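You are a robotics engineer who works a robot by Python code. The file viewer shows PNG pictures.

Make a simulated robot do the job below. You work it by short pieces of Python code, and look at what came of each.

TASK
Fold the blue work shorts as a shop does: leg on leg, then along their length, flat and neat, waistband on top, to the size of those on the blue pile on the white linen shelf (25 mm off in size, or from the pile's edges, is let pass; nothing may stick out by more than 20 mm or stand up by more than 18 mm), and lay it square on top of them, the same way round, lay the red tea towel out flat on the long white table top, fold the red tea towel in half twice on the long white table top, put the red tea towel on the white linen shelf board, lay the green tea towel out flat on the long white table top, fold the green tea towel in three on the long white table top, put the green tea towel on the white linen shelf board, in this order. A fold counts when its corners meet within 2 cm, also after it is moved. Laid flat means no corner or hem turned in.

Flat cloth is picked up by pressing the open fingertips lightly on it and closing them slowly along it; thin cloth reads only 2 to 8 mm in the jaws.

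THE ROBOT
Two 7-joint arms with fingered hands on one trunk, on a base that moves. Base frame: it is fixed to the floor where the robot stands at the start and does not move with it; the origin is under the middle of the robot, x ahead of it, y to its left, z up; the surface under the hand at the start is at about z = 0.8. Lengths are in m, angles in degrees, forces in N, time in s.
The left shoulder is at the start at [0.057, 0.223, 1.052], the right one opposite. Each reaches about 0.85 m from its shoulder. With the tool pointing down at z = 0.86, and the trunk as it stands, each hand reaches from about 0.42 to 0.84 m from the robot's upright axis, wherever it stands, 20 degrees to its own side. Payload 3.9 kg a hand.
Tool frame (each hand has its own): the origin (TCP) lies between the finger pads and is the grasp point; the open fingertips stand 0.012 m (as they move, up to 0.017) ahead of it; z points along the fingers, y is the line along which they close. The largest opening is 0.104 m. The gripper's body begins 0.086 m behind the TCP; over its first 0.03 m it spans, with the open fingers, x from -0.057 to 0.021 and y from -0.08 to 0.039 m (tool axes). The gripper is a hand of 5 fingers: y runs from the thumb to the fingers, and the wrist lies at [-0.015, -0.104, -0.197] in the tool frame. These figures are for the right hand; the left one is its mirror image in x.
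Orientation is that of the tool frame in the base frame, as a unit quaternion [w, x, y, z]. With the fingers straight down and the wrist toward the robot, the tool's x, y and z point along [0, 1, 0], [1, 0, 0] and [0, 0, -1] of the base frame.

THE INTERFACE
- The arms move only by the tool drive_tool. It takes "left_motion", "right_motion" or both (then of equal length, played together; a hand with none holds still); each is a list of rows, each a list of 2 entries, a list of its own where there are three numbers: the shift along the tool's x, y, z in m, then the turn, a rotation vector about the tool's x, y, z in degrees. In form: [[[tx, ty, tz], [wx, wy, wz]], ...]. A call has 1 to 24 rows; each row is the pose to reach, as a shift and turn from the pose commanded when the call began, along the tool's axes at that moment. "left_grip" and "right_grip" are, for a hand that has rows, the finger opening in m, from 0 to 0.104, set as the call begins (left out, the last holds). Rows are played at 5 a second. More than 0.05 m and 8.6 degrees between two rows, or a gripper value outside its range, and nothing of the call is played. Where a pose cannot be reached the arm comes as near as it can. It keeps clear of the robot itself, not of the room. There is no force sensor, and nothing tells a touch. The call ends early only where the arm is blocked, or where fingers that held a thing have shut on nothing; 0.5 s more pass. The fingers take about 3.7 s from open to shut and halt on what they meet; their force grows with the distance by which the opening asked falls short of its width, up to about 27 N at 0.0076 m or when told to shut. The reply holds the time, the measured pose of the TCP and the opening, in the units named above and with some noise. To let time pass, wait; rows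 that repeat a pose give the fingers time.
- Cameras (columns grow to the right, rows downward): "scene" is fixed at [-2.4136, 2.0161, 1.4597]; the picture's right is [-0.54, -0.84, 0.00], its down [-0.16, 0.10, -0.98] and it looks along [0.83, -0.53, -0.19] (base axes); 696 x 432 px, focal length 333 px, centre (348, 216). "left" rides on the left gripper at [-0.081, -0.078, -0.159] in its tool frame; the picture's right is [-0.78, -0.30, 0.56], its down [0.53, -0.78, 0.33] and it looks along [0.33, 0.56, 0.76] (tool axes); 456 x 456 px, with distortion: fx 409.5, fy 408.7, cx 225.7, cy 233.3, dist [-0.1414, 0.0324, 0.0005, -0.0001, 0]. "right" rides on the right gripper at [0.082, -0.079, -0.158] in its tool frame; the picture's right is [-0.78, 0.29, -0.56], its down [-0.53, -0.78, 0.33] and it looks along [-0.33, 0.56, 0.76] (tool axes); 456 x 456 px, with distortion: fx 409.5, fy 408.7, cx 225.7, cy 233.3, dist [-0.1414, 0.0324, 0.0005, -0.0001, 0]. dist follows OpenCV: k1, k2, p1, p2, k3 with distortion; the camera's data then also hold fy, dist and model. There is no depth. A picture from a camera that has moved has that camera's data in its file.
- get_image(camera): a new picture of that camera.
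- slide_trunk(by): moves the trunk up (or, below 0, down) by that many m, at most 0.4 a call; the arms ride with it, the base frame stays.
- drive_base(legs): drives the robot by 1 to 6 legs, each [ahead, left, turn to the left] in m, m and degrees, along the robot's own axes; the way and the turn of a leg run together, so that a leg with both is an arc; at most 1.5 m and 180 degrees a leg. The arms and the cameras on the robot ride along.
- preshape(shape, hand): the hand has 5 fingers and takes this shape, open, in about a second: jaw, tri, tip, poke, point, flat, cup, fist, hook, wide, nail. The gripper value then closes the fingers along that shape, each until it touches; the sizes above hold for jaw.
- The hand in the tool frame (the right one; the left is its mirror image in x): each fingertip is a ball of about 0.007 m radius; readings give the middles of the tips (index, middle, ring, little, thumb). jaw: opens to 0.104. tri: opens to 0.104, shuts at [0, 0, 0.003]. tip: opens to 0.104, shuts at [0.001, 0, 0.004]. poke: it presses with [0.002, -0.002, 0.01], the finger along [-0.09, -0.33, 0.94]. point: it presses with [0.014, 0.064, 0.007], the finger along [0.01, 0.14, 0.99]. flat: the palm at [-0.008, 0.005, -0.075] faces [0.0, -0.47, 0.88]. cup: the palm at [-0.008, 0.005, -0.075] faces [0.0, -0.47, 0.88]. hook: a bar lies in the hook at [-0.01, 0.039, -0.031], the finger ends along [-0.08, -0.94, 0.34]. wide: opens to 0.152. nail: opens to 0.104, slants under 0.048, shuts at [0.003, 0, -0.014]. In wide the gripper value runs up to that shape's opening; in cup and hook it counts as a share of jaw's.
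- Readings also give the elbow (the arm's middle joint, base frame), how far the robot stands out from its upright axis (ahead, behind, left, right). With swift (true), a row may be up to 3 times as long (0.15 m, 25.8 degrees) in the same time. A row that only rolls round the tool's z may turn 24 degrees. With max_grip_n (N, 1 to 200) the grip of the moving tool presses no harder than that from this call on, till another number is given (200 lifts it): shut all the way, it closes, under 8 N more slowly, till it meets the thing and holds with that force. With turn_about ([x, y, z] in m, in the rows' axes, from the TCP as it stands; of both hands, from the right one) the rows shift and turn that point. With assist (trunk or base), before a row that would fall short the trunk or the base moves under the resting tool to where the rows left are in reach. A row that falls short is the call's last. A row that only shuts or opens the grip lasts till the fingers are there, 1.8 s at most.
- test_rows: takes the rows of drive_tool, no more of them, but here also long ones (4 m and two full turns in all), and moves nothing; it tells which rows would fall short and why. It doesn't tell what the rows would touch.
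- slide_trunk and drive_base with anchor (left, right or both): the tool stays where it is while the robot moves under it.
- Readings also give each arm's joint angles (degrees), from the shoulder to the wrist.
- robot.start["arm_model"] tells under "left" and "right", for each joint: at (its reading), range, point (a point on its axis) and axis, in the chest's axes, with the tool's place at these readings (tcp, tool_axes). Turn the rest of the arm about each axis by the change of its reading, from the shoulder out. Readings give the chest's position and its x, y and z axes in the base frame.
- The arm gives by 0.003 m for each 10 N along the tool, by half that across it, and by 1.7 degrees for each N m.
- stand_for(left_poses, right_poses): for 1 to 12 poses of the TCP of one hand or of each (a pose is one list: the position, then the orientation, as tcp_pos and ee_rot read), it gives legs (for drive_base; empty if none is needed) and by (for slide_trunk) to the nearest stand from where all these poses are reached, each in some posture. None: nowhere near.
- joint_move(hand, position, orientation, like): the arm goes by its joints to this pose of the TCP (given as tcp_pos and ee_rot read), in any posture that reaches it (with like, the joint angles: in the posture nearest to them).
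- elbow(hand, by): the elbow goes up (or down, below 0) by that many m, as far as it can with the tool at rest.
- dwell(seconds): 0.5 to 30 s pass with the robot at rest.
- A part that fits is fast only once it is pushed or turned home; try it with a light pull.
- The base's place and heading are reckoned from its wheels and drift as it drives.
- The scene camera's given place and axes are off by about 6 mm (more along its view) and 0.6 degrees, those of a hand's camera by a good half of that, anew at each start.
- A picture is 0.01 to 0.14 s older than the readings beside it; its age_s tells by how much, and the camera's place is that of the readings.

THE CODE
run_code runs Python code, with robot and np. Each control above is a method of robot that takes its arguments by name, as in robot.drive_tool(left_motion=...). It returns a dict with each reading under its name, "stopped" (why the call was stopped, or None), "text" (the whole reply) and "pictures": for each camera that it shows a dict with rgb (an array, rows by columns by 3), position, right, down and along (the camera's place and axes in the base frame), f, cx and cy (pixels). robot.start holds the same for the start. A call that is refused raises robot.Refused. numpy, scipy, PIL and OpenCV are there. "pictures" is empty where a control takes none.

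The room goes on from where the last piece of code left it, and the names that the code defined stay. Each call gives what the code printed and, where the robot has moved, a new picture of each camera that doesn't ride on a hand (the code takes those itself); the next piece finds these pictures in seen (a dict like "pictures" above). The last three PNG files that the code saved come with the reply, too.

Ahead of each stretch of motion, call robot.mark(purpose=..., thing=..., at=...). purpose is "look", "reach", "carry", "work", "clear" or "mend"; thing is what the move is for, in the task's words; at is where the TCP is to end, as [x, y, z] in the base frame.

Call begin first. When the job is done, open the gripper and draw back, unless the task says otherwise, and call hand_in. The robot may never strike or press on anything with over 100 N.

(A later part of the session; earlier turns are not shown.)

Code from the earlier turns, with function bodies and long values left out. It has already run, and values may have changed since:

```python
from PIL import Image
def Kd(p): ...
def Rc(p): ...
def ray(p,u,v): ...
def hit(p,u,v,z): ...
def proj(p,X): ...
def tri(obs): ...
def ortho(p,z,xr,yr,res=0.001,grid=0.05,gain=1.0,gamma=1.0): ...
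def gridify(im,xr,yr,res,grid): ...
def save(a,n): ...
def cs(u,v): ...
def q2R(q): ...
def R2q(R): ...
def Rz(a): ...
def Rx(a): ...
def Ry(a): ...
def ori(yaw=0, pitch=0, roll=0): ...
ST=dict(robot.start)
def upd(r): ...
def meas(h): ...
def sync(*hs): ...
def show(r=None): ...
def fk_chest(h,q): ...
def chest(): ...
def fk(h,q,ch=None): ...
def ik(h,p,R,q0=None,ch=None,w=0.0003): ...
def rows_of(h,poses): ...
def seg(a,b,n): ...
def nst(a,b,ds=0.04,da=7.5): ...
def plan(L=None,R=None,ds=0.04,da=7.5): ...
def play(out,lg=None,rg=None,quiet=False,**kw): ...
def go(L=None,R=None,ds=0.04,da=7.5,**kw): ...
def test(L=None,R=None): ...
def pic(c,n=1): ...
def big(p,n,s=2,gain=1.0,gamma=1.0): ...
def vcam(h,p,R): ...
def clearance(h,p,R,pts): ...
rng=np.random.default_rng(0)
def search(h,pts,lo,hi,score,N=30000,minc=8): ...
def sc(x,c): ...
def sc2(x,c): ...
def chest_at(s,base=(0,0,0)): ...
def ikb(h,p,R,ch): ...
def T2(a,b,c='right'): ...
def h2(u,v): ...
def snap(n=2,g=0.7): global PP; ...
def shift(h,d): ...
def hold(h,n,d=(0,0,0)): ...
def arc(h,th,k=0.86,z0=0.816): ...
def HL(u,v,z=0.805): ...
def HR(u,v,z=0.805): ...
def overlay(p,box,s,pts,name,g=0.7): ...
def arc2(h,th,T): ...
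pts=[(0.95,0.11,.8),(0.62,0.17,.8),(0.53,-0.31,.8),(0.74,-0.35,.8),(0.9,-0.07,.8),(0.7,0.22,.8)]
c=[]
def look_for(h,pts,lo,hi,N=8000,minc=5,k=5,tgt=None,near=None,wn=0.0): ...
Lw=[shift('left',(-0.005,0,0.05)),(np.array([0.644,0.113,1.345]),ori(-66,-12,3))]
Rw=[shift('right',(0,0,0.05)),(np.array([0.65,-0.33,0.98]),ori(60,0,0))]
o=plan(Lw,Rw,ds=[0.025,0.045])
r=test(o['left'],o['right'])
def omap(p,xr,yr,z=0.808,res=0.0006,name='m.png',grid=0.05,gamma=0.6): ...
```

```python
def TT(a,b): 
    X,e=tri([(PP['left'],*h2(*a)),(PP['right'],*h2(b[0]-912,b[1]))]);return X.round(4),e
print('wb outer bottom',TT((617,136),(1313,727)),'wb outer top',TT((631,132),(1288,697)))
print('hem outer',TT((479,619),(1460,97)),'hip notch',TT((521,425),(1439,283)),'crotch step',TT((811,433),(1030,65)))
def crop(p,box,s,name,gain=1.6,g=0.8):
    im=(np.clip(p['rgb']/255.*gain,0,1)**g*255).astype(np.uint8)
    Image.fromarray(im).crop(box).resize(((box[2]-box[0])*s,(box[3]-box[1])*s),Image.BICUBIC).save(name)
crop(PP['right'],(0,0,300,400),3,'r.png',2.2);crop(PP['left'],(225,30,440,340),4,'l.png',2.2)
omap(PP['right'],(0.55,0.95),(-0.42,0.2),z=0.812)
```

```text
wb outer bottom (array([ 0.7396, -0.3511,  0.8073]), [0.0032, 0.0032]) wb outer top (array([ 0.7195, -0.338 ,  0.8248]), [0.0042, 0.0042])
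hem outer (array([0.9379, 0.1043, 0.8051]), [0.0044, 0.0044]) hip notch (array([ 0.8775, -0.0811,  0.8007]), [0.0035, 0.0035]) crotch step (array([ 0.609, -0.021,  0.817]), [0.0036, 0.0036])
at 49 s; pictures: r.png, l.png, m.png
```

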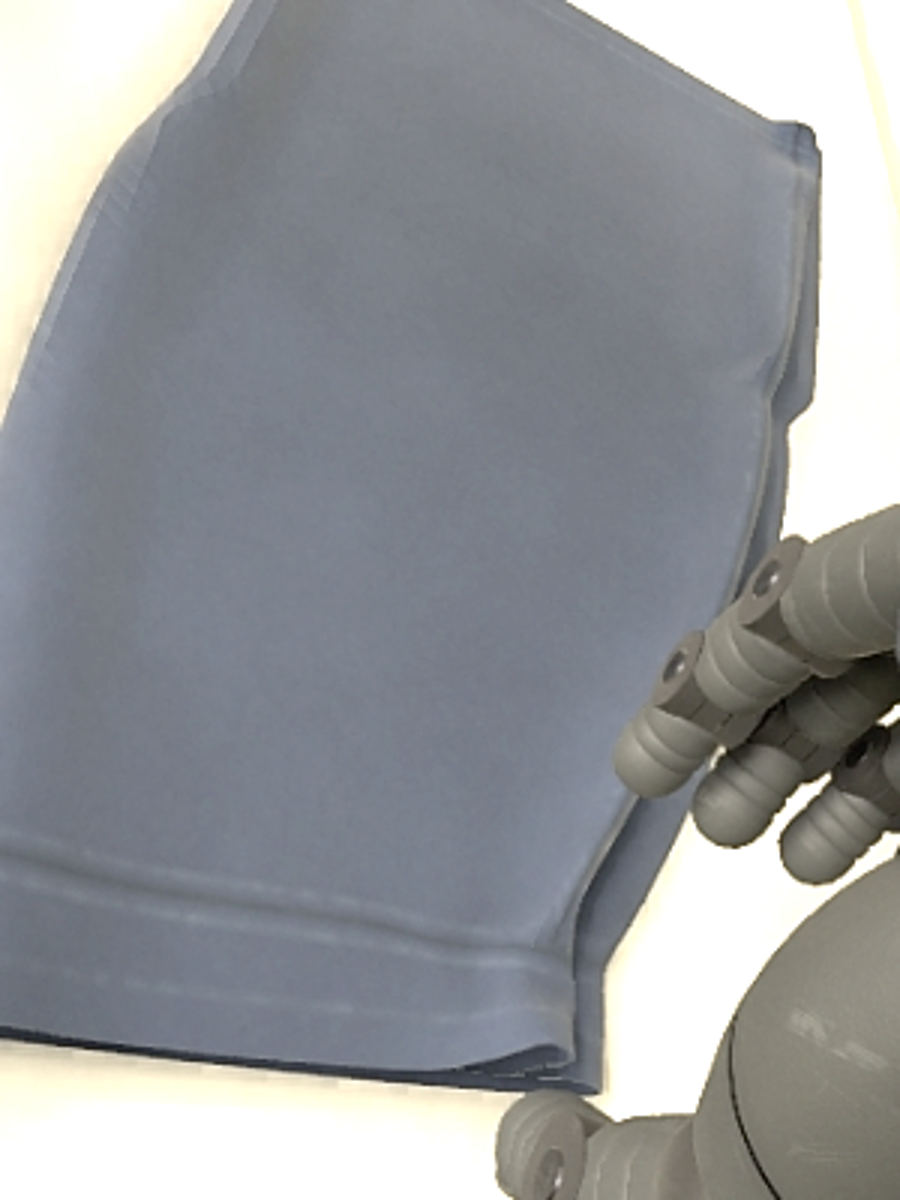

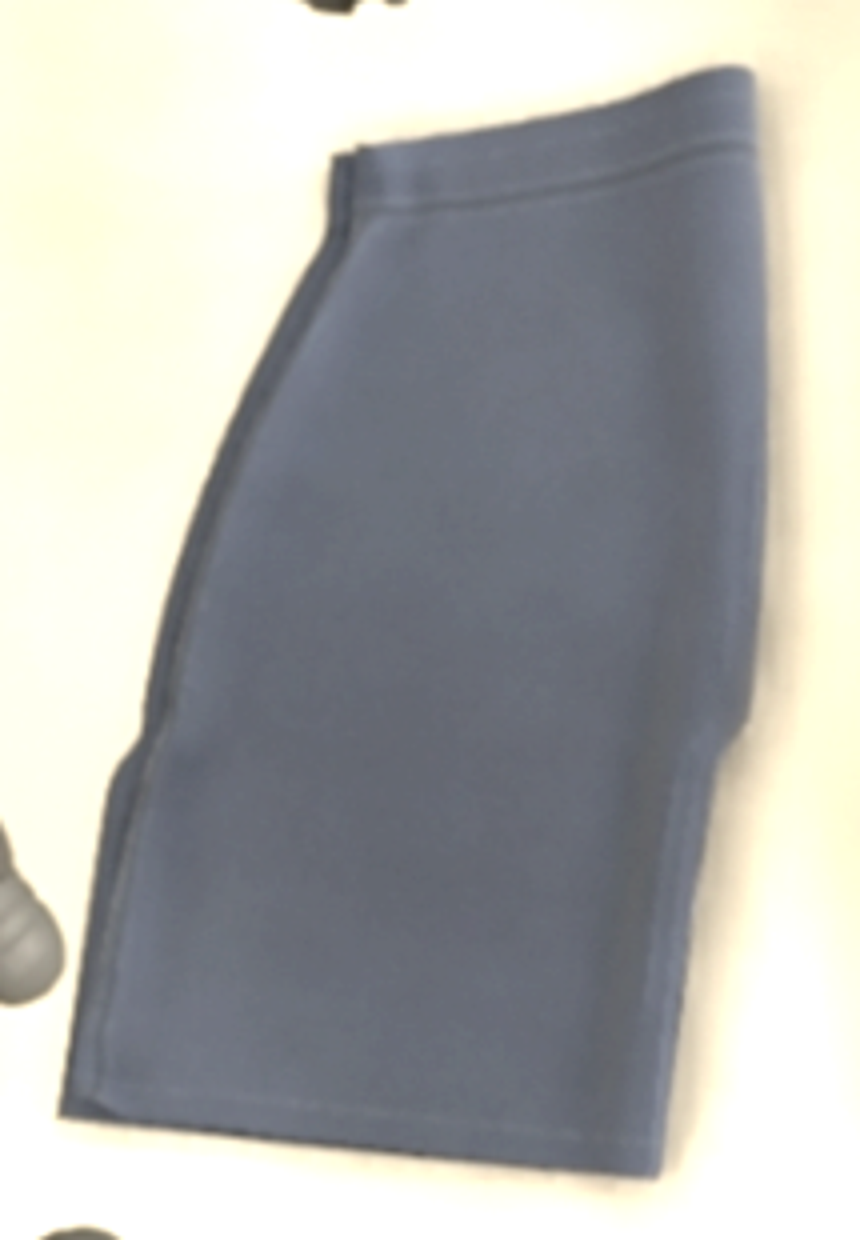

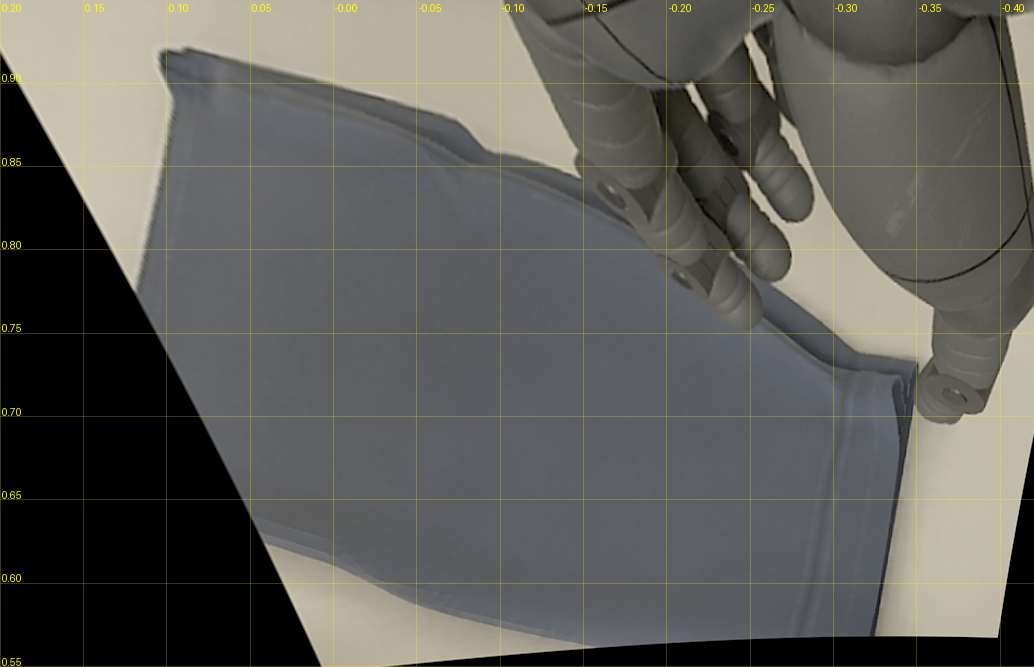

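```python
def pinch_poses(E,yaw,t=0.004,g=0.04,out='thumb',zs=0.80,press=0.003,off=0.011,cap=13,keep=1.0,roll=0):
    """E: point on the cloth edge; yaw: heading (thumb->fingers). returns start pose, closing rows"""
    hd=np.array([np.cos(np.radians(yaw)),np.sin(np.radians(yaw))]);E=np.array(E[:2],float)
    s=1 if out=='thumb' else -1
    def pose(gg,inner):
        yf=gg/2+0.007;yt=-(gg/2+0.008)
        ph=np.clip(np.degrees(np.arcsin(np.clip((s*t+0.0012)/(gg+0.015),-.9,.9))),-cap,cap);sp,cp=np.sin(np.radians(ph)),np.cos(np.radians(ph))
        if s==1: z=zs+0.007-press-(yt*sp-0.003*cp); xy=inner-hd*(yf*cp+0.004*sp)
        else: z=zs+0.007-press-(yf*sp-0.0043*cp); xy=inner-hd*(yt*cp+0.003*sp)
        return np.r_[xy,z],ori(yaw,ph,roll)
    inner=E+s*hd*(g+0.015-off)
    n=int(np.ceil((g-0.004)/0.0056))
    rows=[]
    for i in range(1,n+1):
        gg=g+(0.004-g)*i/n
        rows.append(pose(gg,inner-s*hd*(1-keep)*(g-gg)/2))
    return pose(g,inner),rows
def above(p,dz): return (p[0]+np.array([0,0,dz]),p[1])
u=np.array([0.165,0.986]);n=np.array([u[1],-u[0]])
E=np.array([0.64,-0.333])
p0,rows=pinch_poses(E,80.5,t=0.005,g=0.046)
print(p0[0],rows[-1][0])
endxy=E+u*(0.478+0.066-0.02)
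test(None,[above(p0,0.03),p0,rows[-1],(np.r_[E+u*0.26,1.03],ori(80.5,10)),(np.r_[endxy,0.83],ori(80.5,0))])
for pit in(-20,0,10,20):
  for b in [(0.176,0.017,0),(0.176,0.1,0),(0.176,0.15,0)]:
    print(pit,b,ikb('right',np.r_[endxy,0.83],ori(80.5,pit),chest_at(0.11,b)))
```

```text
[ 0.64325949 -0.31352204  0.81013528] [ 0.64665651 -0.29322225  0.80917262]
every row is in reach
right fingertips at the last pose, as now bent (base frame): [[0.726, 0.216, 0.828], [0.743, 0.213, 0.828], [0.76, 0.211, 0.832], [0.775, 0.211, 0.844], [0.721, 0.151, 0.829]]
-20 (0.176, 0.017, 0) (array([ 81., -21., -90.,  25.,  90., -64., -36.]), 0.0119, 3.6)
-20 (0.176, 0.1, 0) (array([ 63., -20., -27.,  39.,  26., -87., -48.]), 0.0, 0.0)
-20 (0.176, 0.15, 0) (array([ 61.,  -8., -39.,  51.,  40., -90., -44.]), 0.0, 0.0)
0 (0.176, 0.017, 0) (array([ 61., -19., -32.,  40.,  44., -71., -49.]), 0.0, 0.0)
0 (0.176, 0.1, 0) (array([ 53., -10., -25.,  57.,  41., -82., -51.]), 0.0, 0.0)
0 (0.176, 0.15, 0) (array([ 51.,  -3., -28.,  64.,  48., -84., -51.]), 0.0, 0.0)
10 (0.176, 0.017, 0) (array([ 55., -14., -32.,  48.,  52., -67., -52.]), 0.0, 0.0)
10 (0.176, 0.1, 0) (array([ 48.,  -7., -23.,  61.,  50., -77., -55.]), 0.0, 0.0)
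10 (0.176, 0.15, 0) (array([ 47.,  -1., -22.,  66.,  54., -80., -56.]), 0.0, 0.0)
20 (0.176, 0.017, 0) (array([ 49., -14., -24.,  51.,  55., -65., -61.]), 0.0, 0.0)
20 (0.176, 0.1, 0) (array([ 45.,  -6., -19.,  63.,  57., -74., -62.]), 0.0, 0.0)
20 (0.176, 0.15, 0) (array([ 43.,  -1., -17.,  67.,  61., -77., -63.]), 0.0, 0.0)
at 49 s; pictures: scene
```

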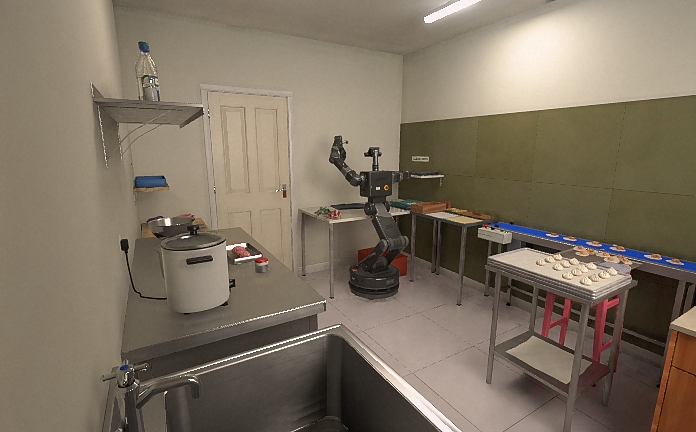

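```python
sync()
robot.mark(purpose='reach',thing='blue work shorts, waistband',at=p0[0].tolist())
go(None,[above(p0,0.03)],ds=0.04,rg=0.046)
snap();omap(PP['right'],(0.52,0.8),(-0.4,-0.15),z=0.808,res=0.0003,grid=0.02)
def tips(h): 
    p,R=meas(h);return (p+np.array(ST[h+'_fingertips'])@R.T).round(4)
print(tips('right'))
```

```text
t 50.6 stop None base [0.1762, 0.0169, 0.1] chest [0.1618, 0.0171, 1.172] trunk [-0.286, 0.105]
  left [0.6436 0.1129 1.345 ] err [ 0.0001 -0.0001 -0.0001] 0.0 gap 0.0293 q [132.2, 19.3, -83.2, 54.8, 119.7, -101.8, -18.5]
  right [ 0.6429 -0.3134  0.8392] err [-0.0004  0.0001 -0.0009] 0.2 gap 0.0457 q [79.8, 63.9, -98.5, 78.1, 134.9, -58.7, -86.8]
[[ 0.6425 -0.282   0.8374]
 [ 0.6586 -0.2854  0.8391]
 [ 0.6746 -0.2884  0.8421]
 [ 0.6896 -0.2899  0.8543]
 [ 0.6387 -0.3431  0.8333]]
at 51 s; pictures: scene, h.png, m.png
```

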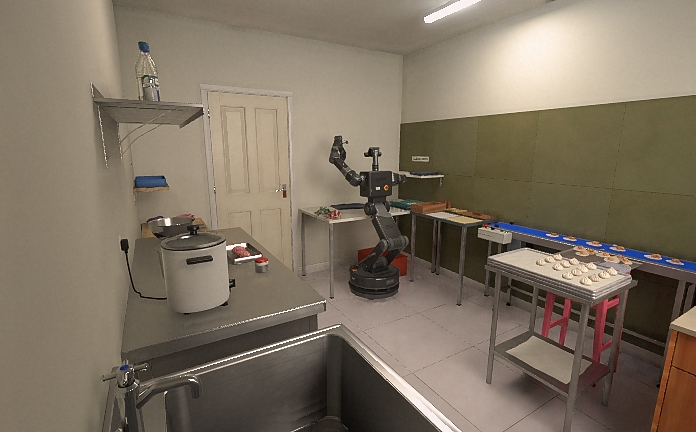

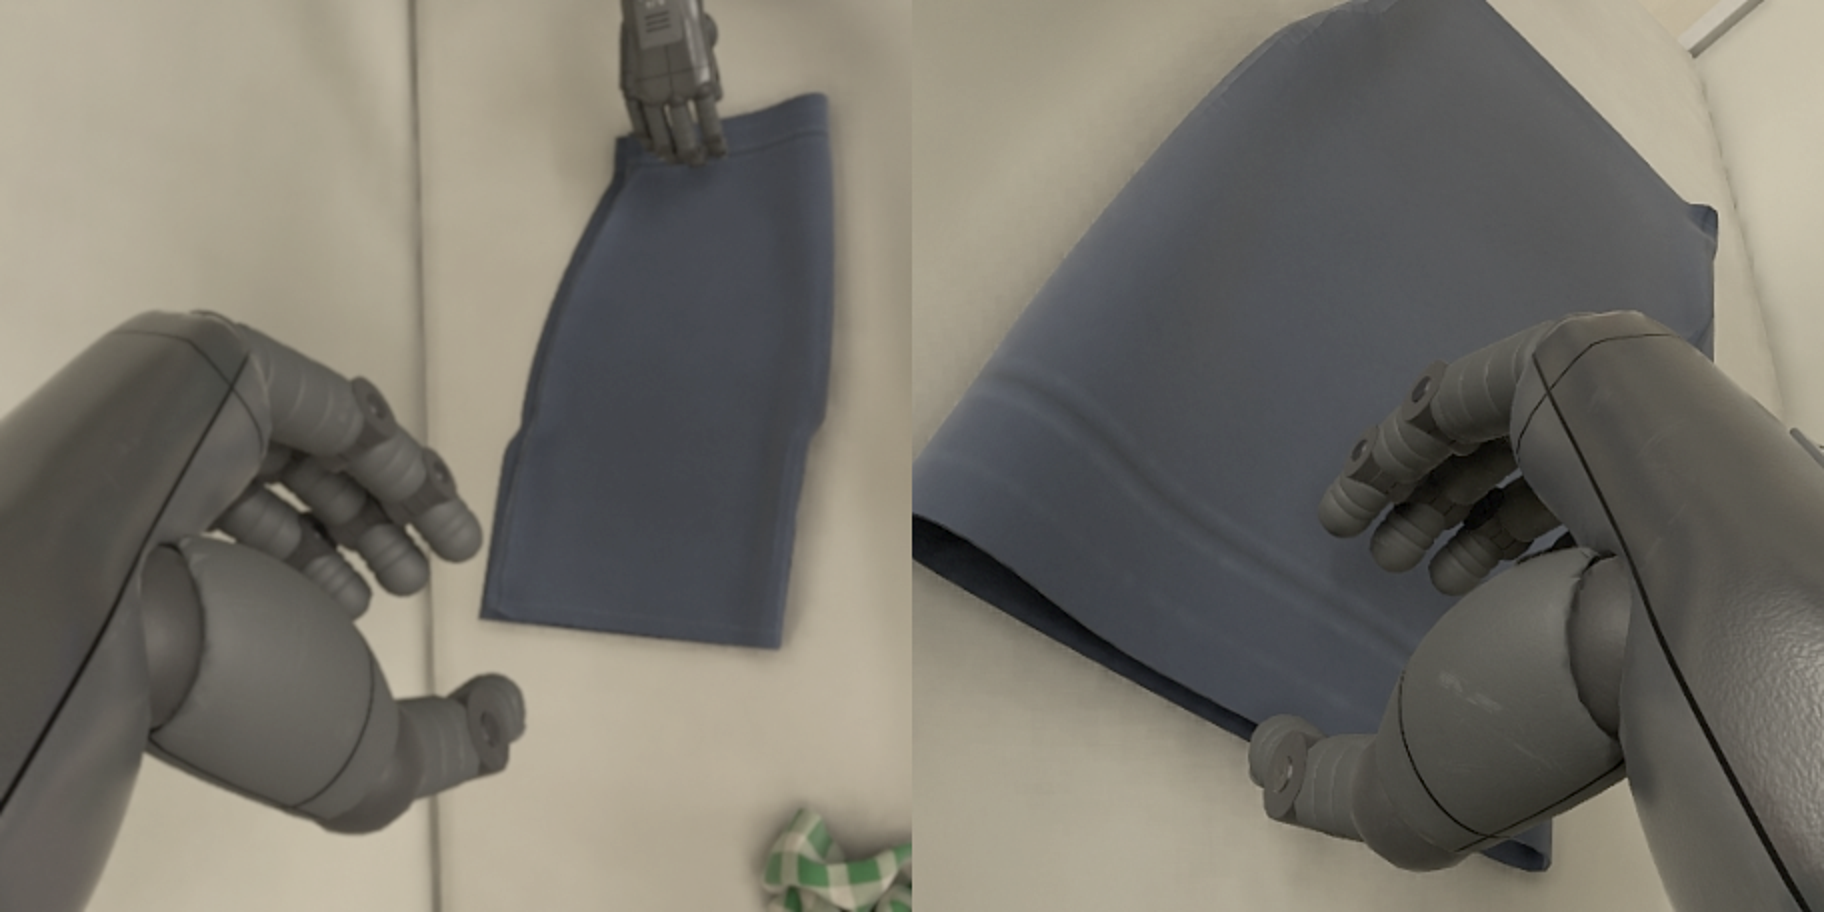

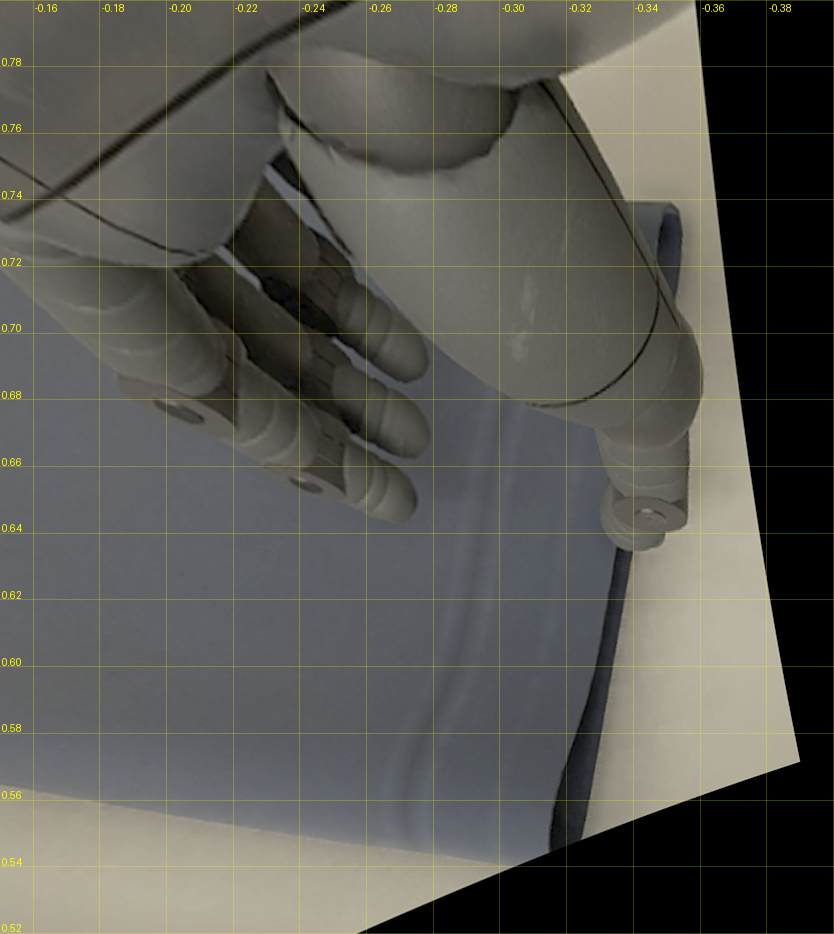

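```python
E=np.array([0.638,-0.341])
p0,rows=pinch_poses(E,80.5,t=0.005,g=0.046,off=0.012)
go(None,[above(p0,0.012),p0],ds=[0.02,0.006]);print(tips('right'))
snap();Image.open('h.png').save('h0.png')
play({'right':rows},rg=0.0);print(tips('right'))
snap();
```

```text
t 51.9 stop None base [0.1762, 0.0169, 0.1] chest [0.1602, 0.0179, 1.1713] trunk [-0.286, 0.105]
  left [0.6424 0.1128 1.3457] err [-0.0011 -0.0002  0.0006] 0.0 gap 0.0293 q [132.3, 18.9, -83.2, 54.3, 119.7, -101.9, -18.7]
  right [ 0.6407 -0.3224  0.8149] err [-0.0004  0.0001  0.0048] 0.3 gap 0.046 q [77.8, 62.9, -100.1, 74.9, 137.3, -57.6, -91.3]
[[ 0.6404 -0.291   0.813 ]
 [ 0.6561 -0.2944  0.8137]
 [ 0.6725 -0.2975  0.8178]
 [ 0.6875 -0.299   0.8301]
 [ 0.6364 -0.3516  0.8093]]
t 54.0 stop None base [0.1762, 0.0169, 0.1] chest [0.16, 0.0178, 1.1712] trunk [-0.286, 0.105]
  left [0.6421 0.113  1.3459] err [-0.0014  0.      0.0008] 0.1 gap 0.0293 q [132.3, 18.9, -83.2, 54.3, 119.7, -102.0, -18.7]
  right [ 0.6453 -0.3022  0.8168] err [0.0008 0.     0.0076] 0.3 gap 0.0022 q [73.2, 61.9, -95.8, 72.7, 144.5, -58.5, -97.0]
[[ 0.6404 -0.2959  0.8131]
 [ 0.6572 -0.2978  0.813 ]
 [ 0.6726 -0.3016  0.8182]
 [ 0.6877 -0.3078  0.8292]
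 [ 0.643  -0.3182  0.8098]]
at 55 s; pictures: scene, h0.png, h.png
```

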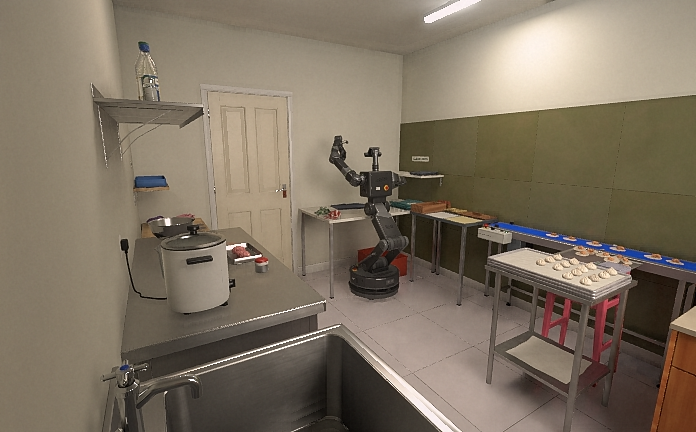

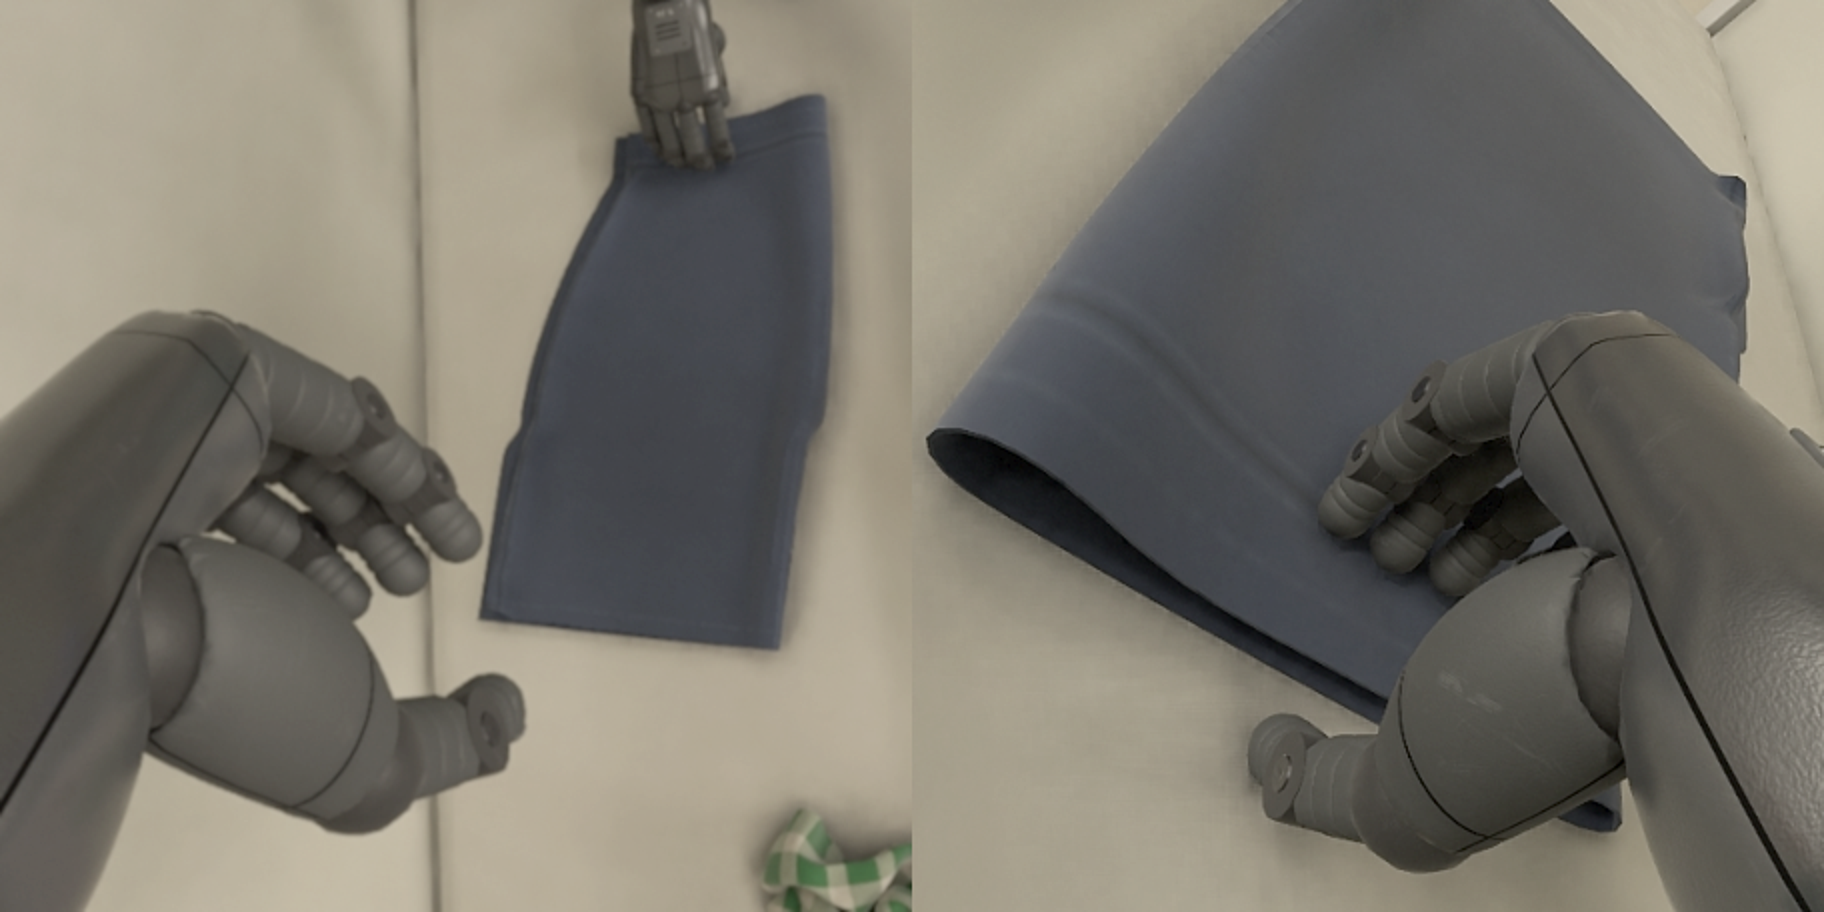

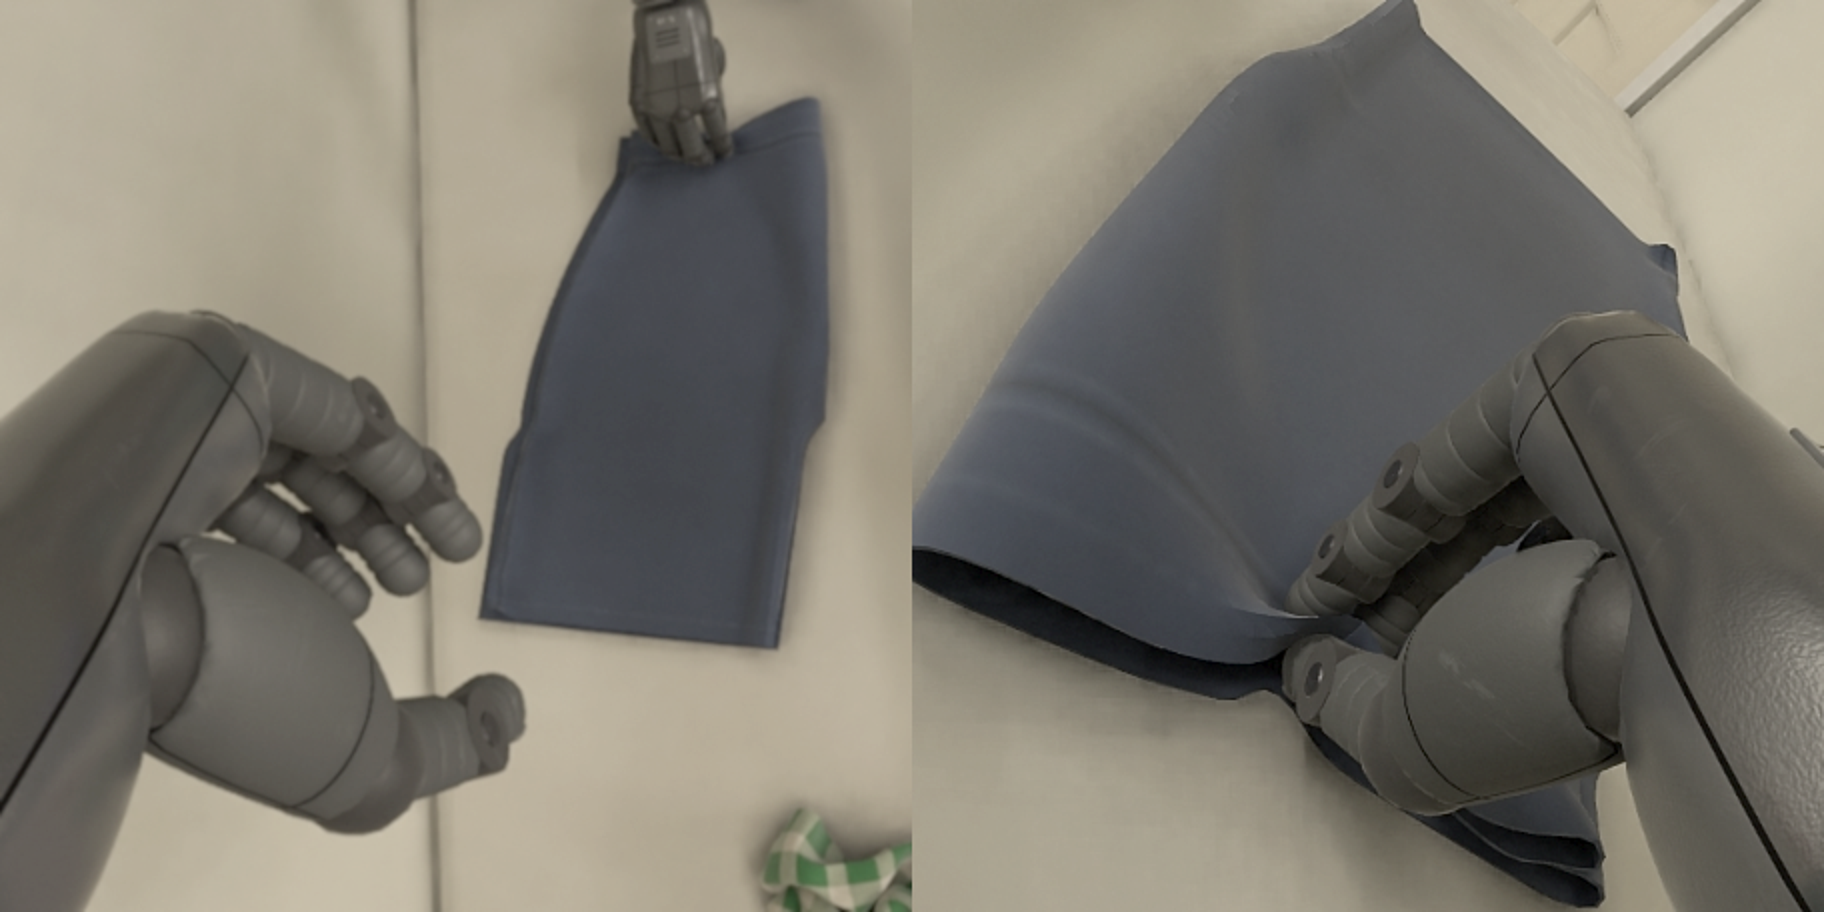

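```python
robot.mark(purpose='work',thing='blue work shorts: fold waistband over the legs',at=[0.727,0.185,0.83])
ps=meas('right')[0].copy()
pe=np.r_[E+u*(0.478+0.066-0.022),0.826]
def farc(ps,pe,th,k=0.88,tri_=0.5):
    t=np.radians(th);s=-np.cos(t);z=np.sin(t);m=tri_/(abs(s)+abs(z))+1-tri_
    mid=(ps+pe)/2;hv=(pe-ps)/2;r=np.linalg.norm(hv[:2])
    return mid+hv*s*m+np.array([0,0,r*z*m*k])
ths=[4,10,18,27,36]
go(None,[(farc(ps,pe,t),ori(80.5,13)) for t in ths],ds=0.03)
snap();
```

```text
t 56.5 stop None base [0.1762, 0.0169, 0.1] chest [0.1616, 0.0176, 1.172] trunk [-0.286, 0.105]
  left [0.6436 0.1128 1.3454] err [ 0.0001 -0.0002  0.0003] 0.1 gap 0.0293 q [132.2, 19.1, -83.2, 54.6, 119.7, -101.9, -18.5]
  right [ 0.6573 -0.229   0.9252] err [-0.0001  0.0004 -0.    ] 0.2 gap 0.0 q [88.2, 61.9, -97.7, 87.2, 137.7, -56.0, -75.3]
at 57 s; pictures: scene, h.png
```

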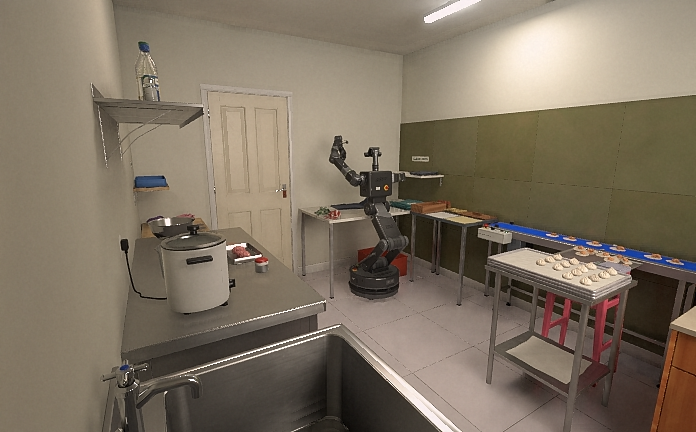

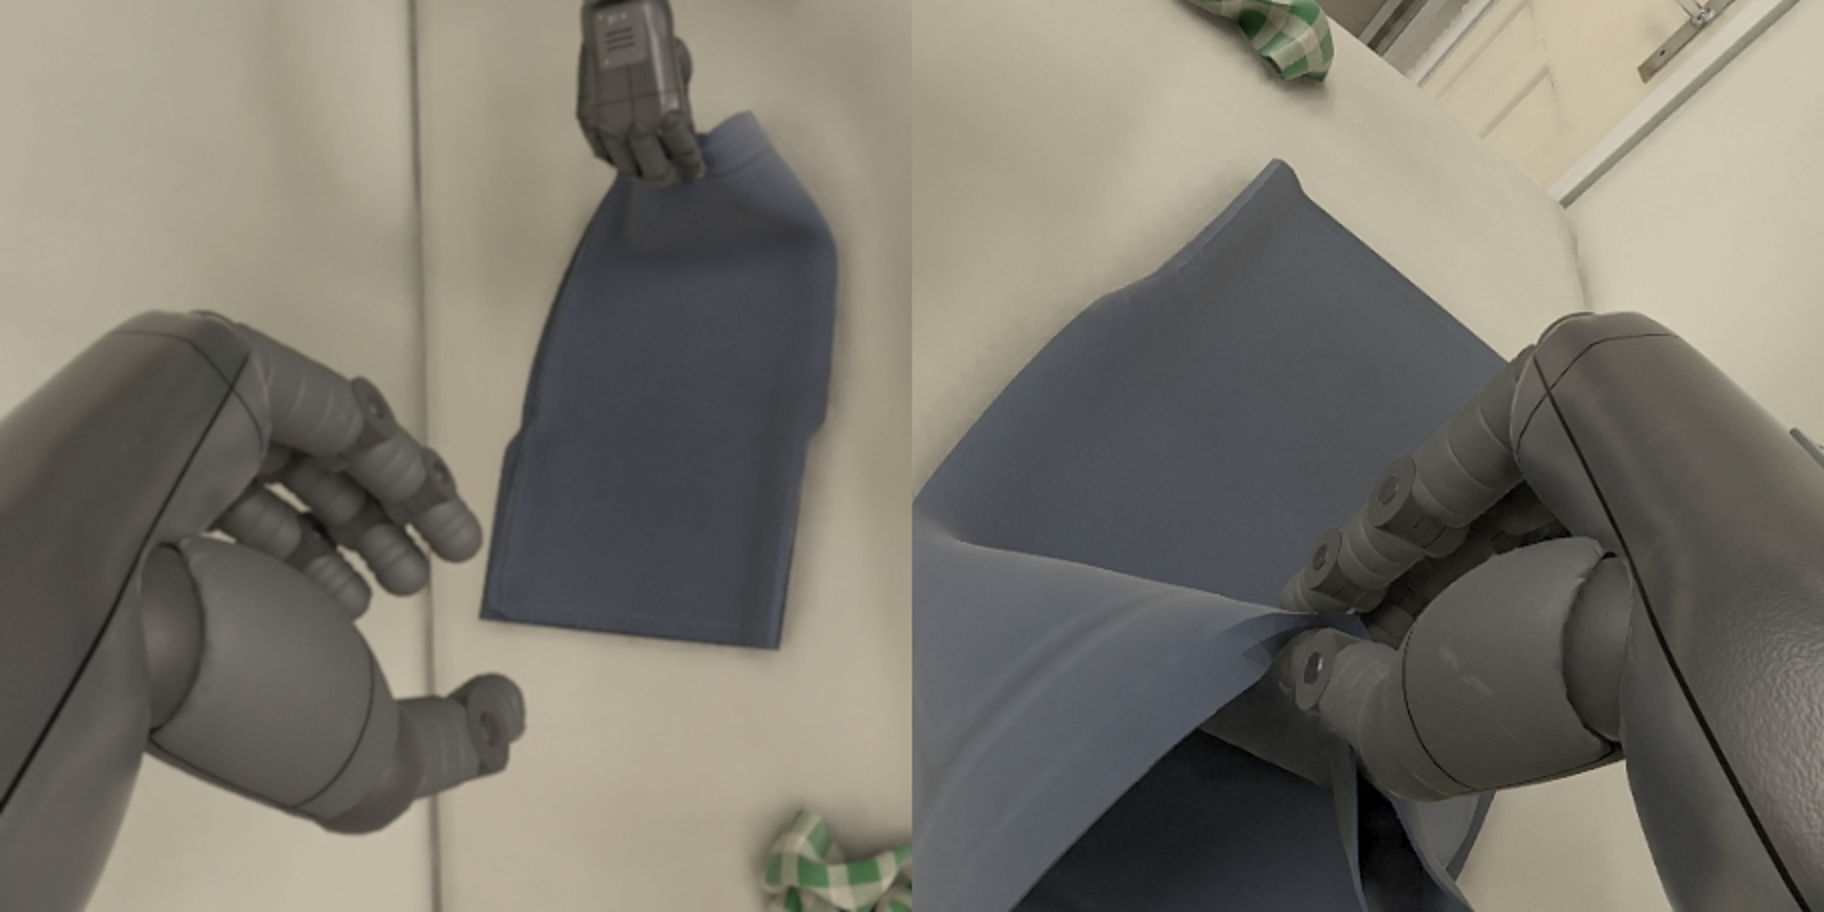

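```python
p=pic('right',6);crop(p,(0,240,330,456),5,'r.png',2.5,0.6)
p=pic('left',6);crop(p,(260,20,440,200),6,'l.png',2.0,0.7)
S1=pic('scene',5);crop(S1,(325,185,405,225),16,'s.png',1.2,0.7)
print(tips('right'))
```

```text
[[ 0.6521 -0.225   0.9212]
 [ 0.6686 -0.2307  0.9222]
 [ 0.6837 -0.2343  0.9248]
 [ 0.7    -0.237   0.9374]
 [ 0.6554 -0.2384  0.9211]]
at 57 s; pictures: r.png, l.png, s.png
```

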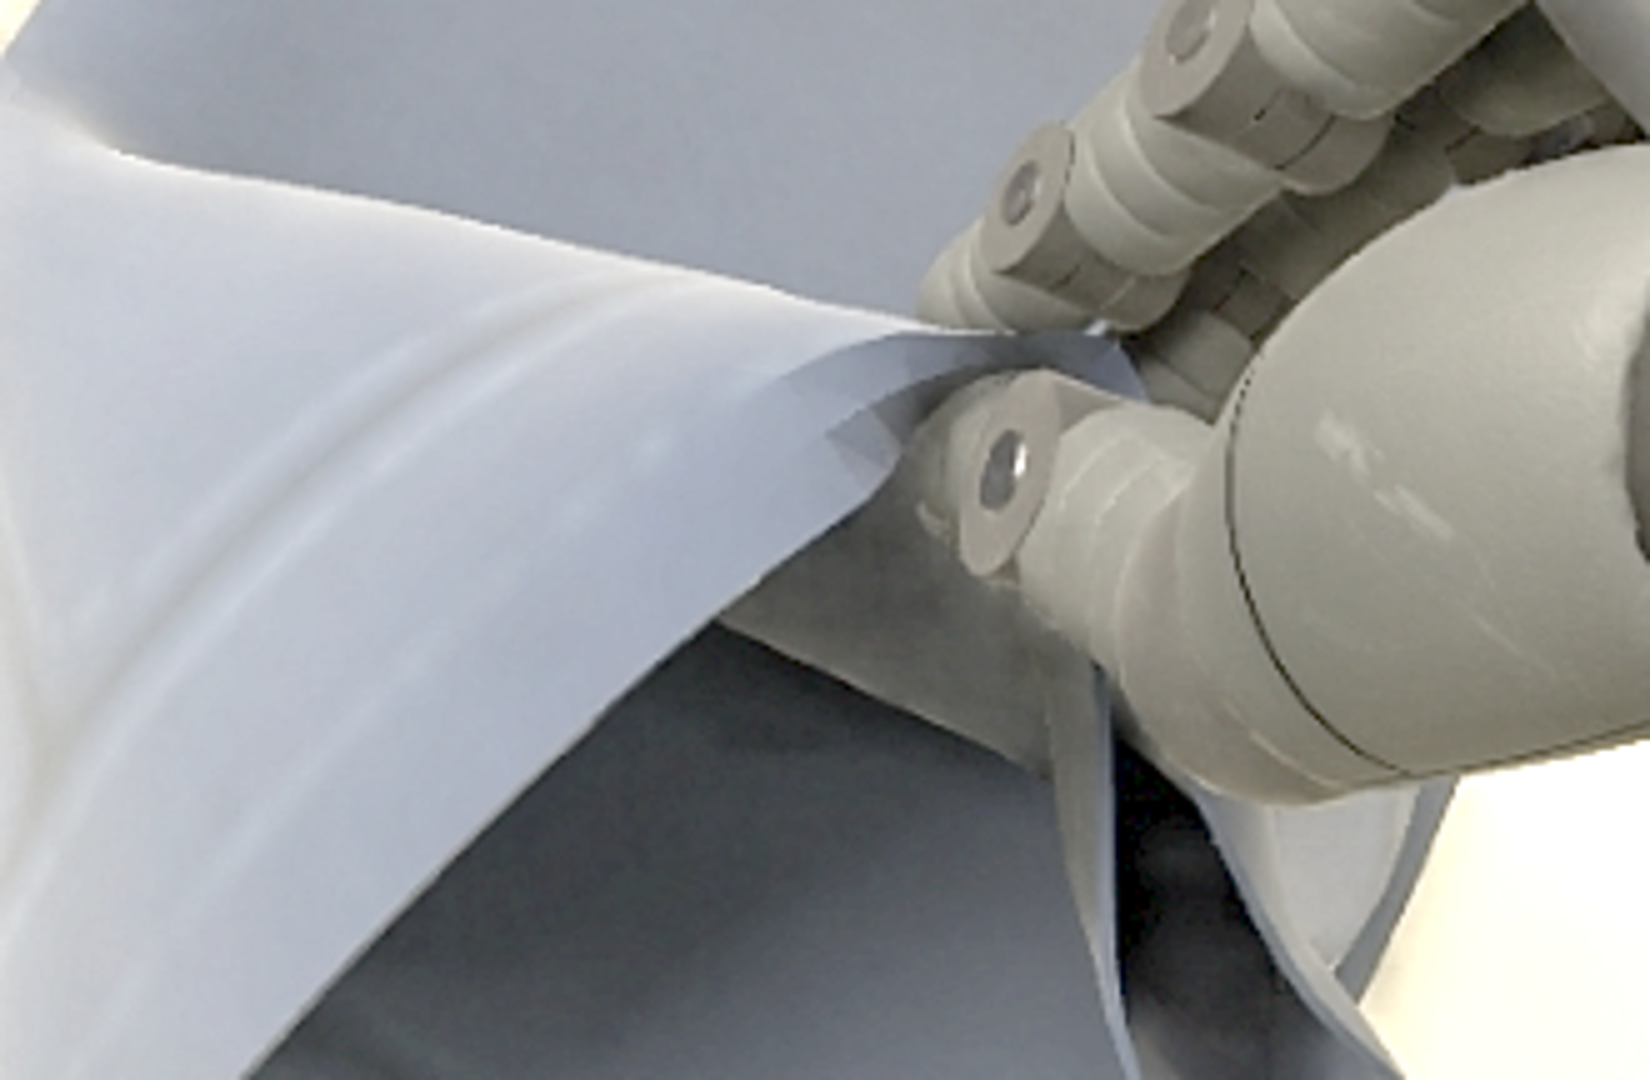

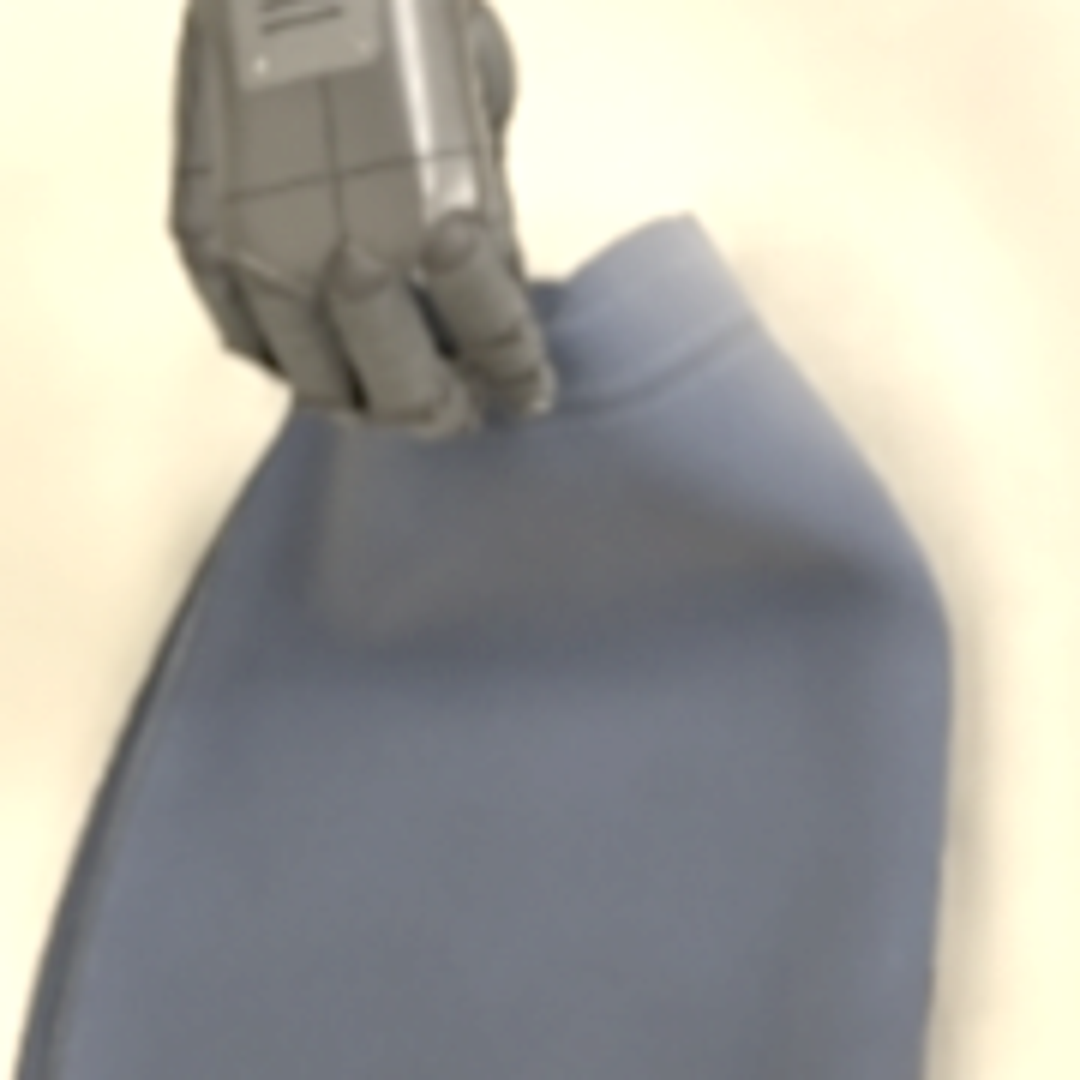

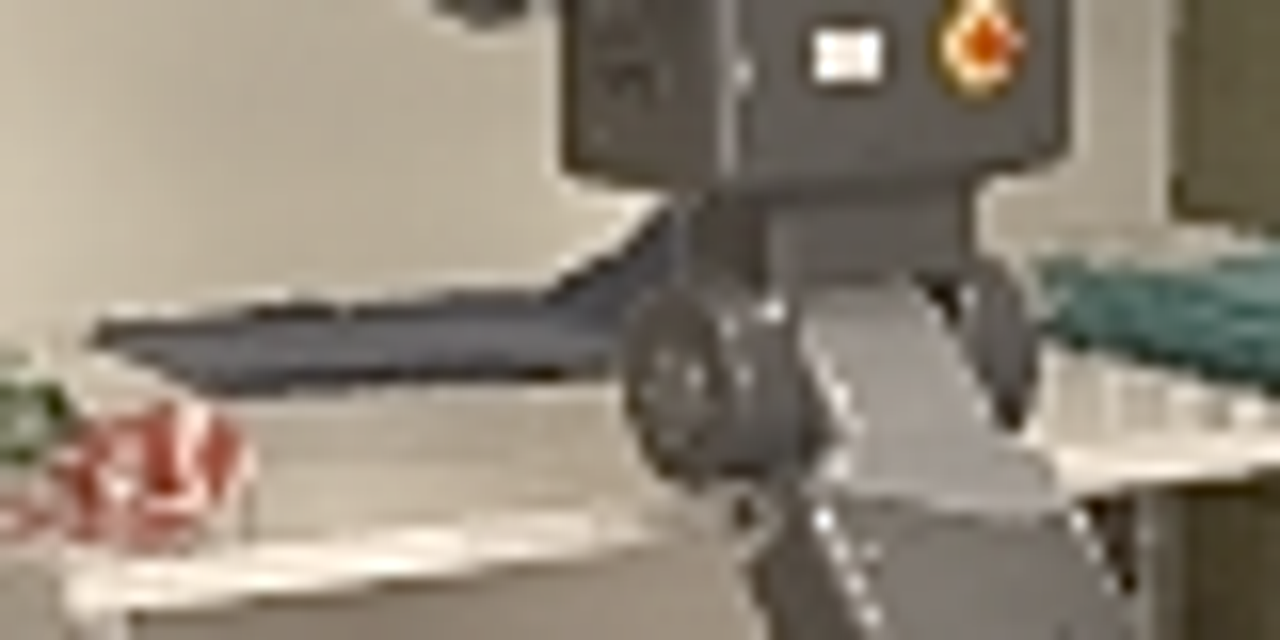

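```python
robot.mark(purpose='mend',thing='blue work shorts, waistband: grip anew with all layers',at=[0.645,-0.30,0.815])
go(None,[(farc(ps,pe,t),ori(80.5,13)) for t in (27,18,10,4)]+[(ps+[0,0,0.006],ori(80.5,10))],ds=0.025)
p0,rows=pinch_poses(E,80.5,t=0.005,g=0.082,off=0.014,zs=0.8025)
o={'right':hold('right',3,(0,0,0.002))};c=o['right'][-1]
o['right']+=seg(c,above(p0,0.035),8)
play(o,rg=0.082)
snap();omap(PP['right'],(0.52,0.8),(-0.4,-0.15),z=0.804,res=0.0003,grid=0.02);print(tips('right'))
```

```text
t 59.5 stop None base [0.1762, 0.0169, 0.1] chest [0.1613, 0.0174, 1.1721] trunk [-0.286, 0.105]
  left [0.6434 0.1127 1.3455] err [-0.0001 -0.0003  0.0004] 0.0 gap 0.0293 q [132.2, 19.1, -83.2, 54.6, 119.7, -101.8, -18.6]
  right [ 0.6455 -0.3013  0.8219] err [ 0.0002  0.0009 -0.0009] 0.1 gap 0.0 q [76.3, 62.2, -98.2, 75.2, 141.0, -57.3, -93.0]
t 62.7 stop None base [0.1762, 0.0169, 0.1] chest [0.1614, 0.0173, 1.1721] trunk [-0.286, 0.105]
  left [0.6435 0.1126 1.3455] err [ 0.     -0.0004  0.0004] 0.0 gap 0.0293 q [132.2, 19.1, -83.2, 54.6, 119.7, -101.8, -18.6]
  right [ 0.6438 -0.3059  0.847 ] err [ 0.      0.0007 -0.0006] 0.3 gap 0.0798 q [82.7, 63.6, -100.4, 80.6, 132.0, -57.6, -82.6]
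[[ 0.6458 -0.2579  0.8459]
 [ 0.6623 -0.2602  0.8458]
 [ 0.6796 -0.2617  0.8499]
 [ 0.6929 -0.2683  0.8641]
 [ 0.6359 -0.3538  0.8413]]
at 63 s; pictures: scene, h.png, m.png
```

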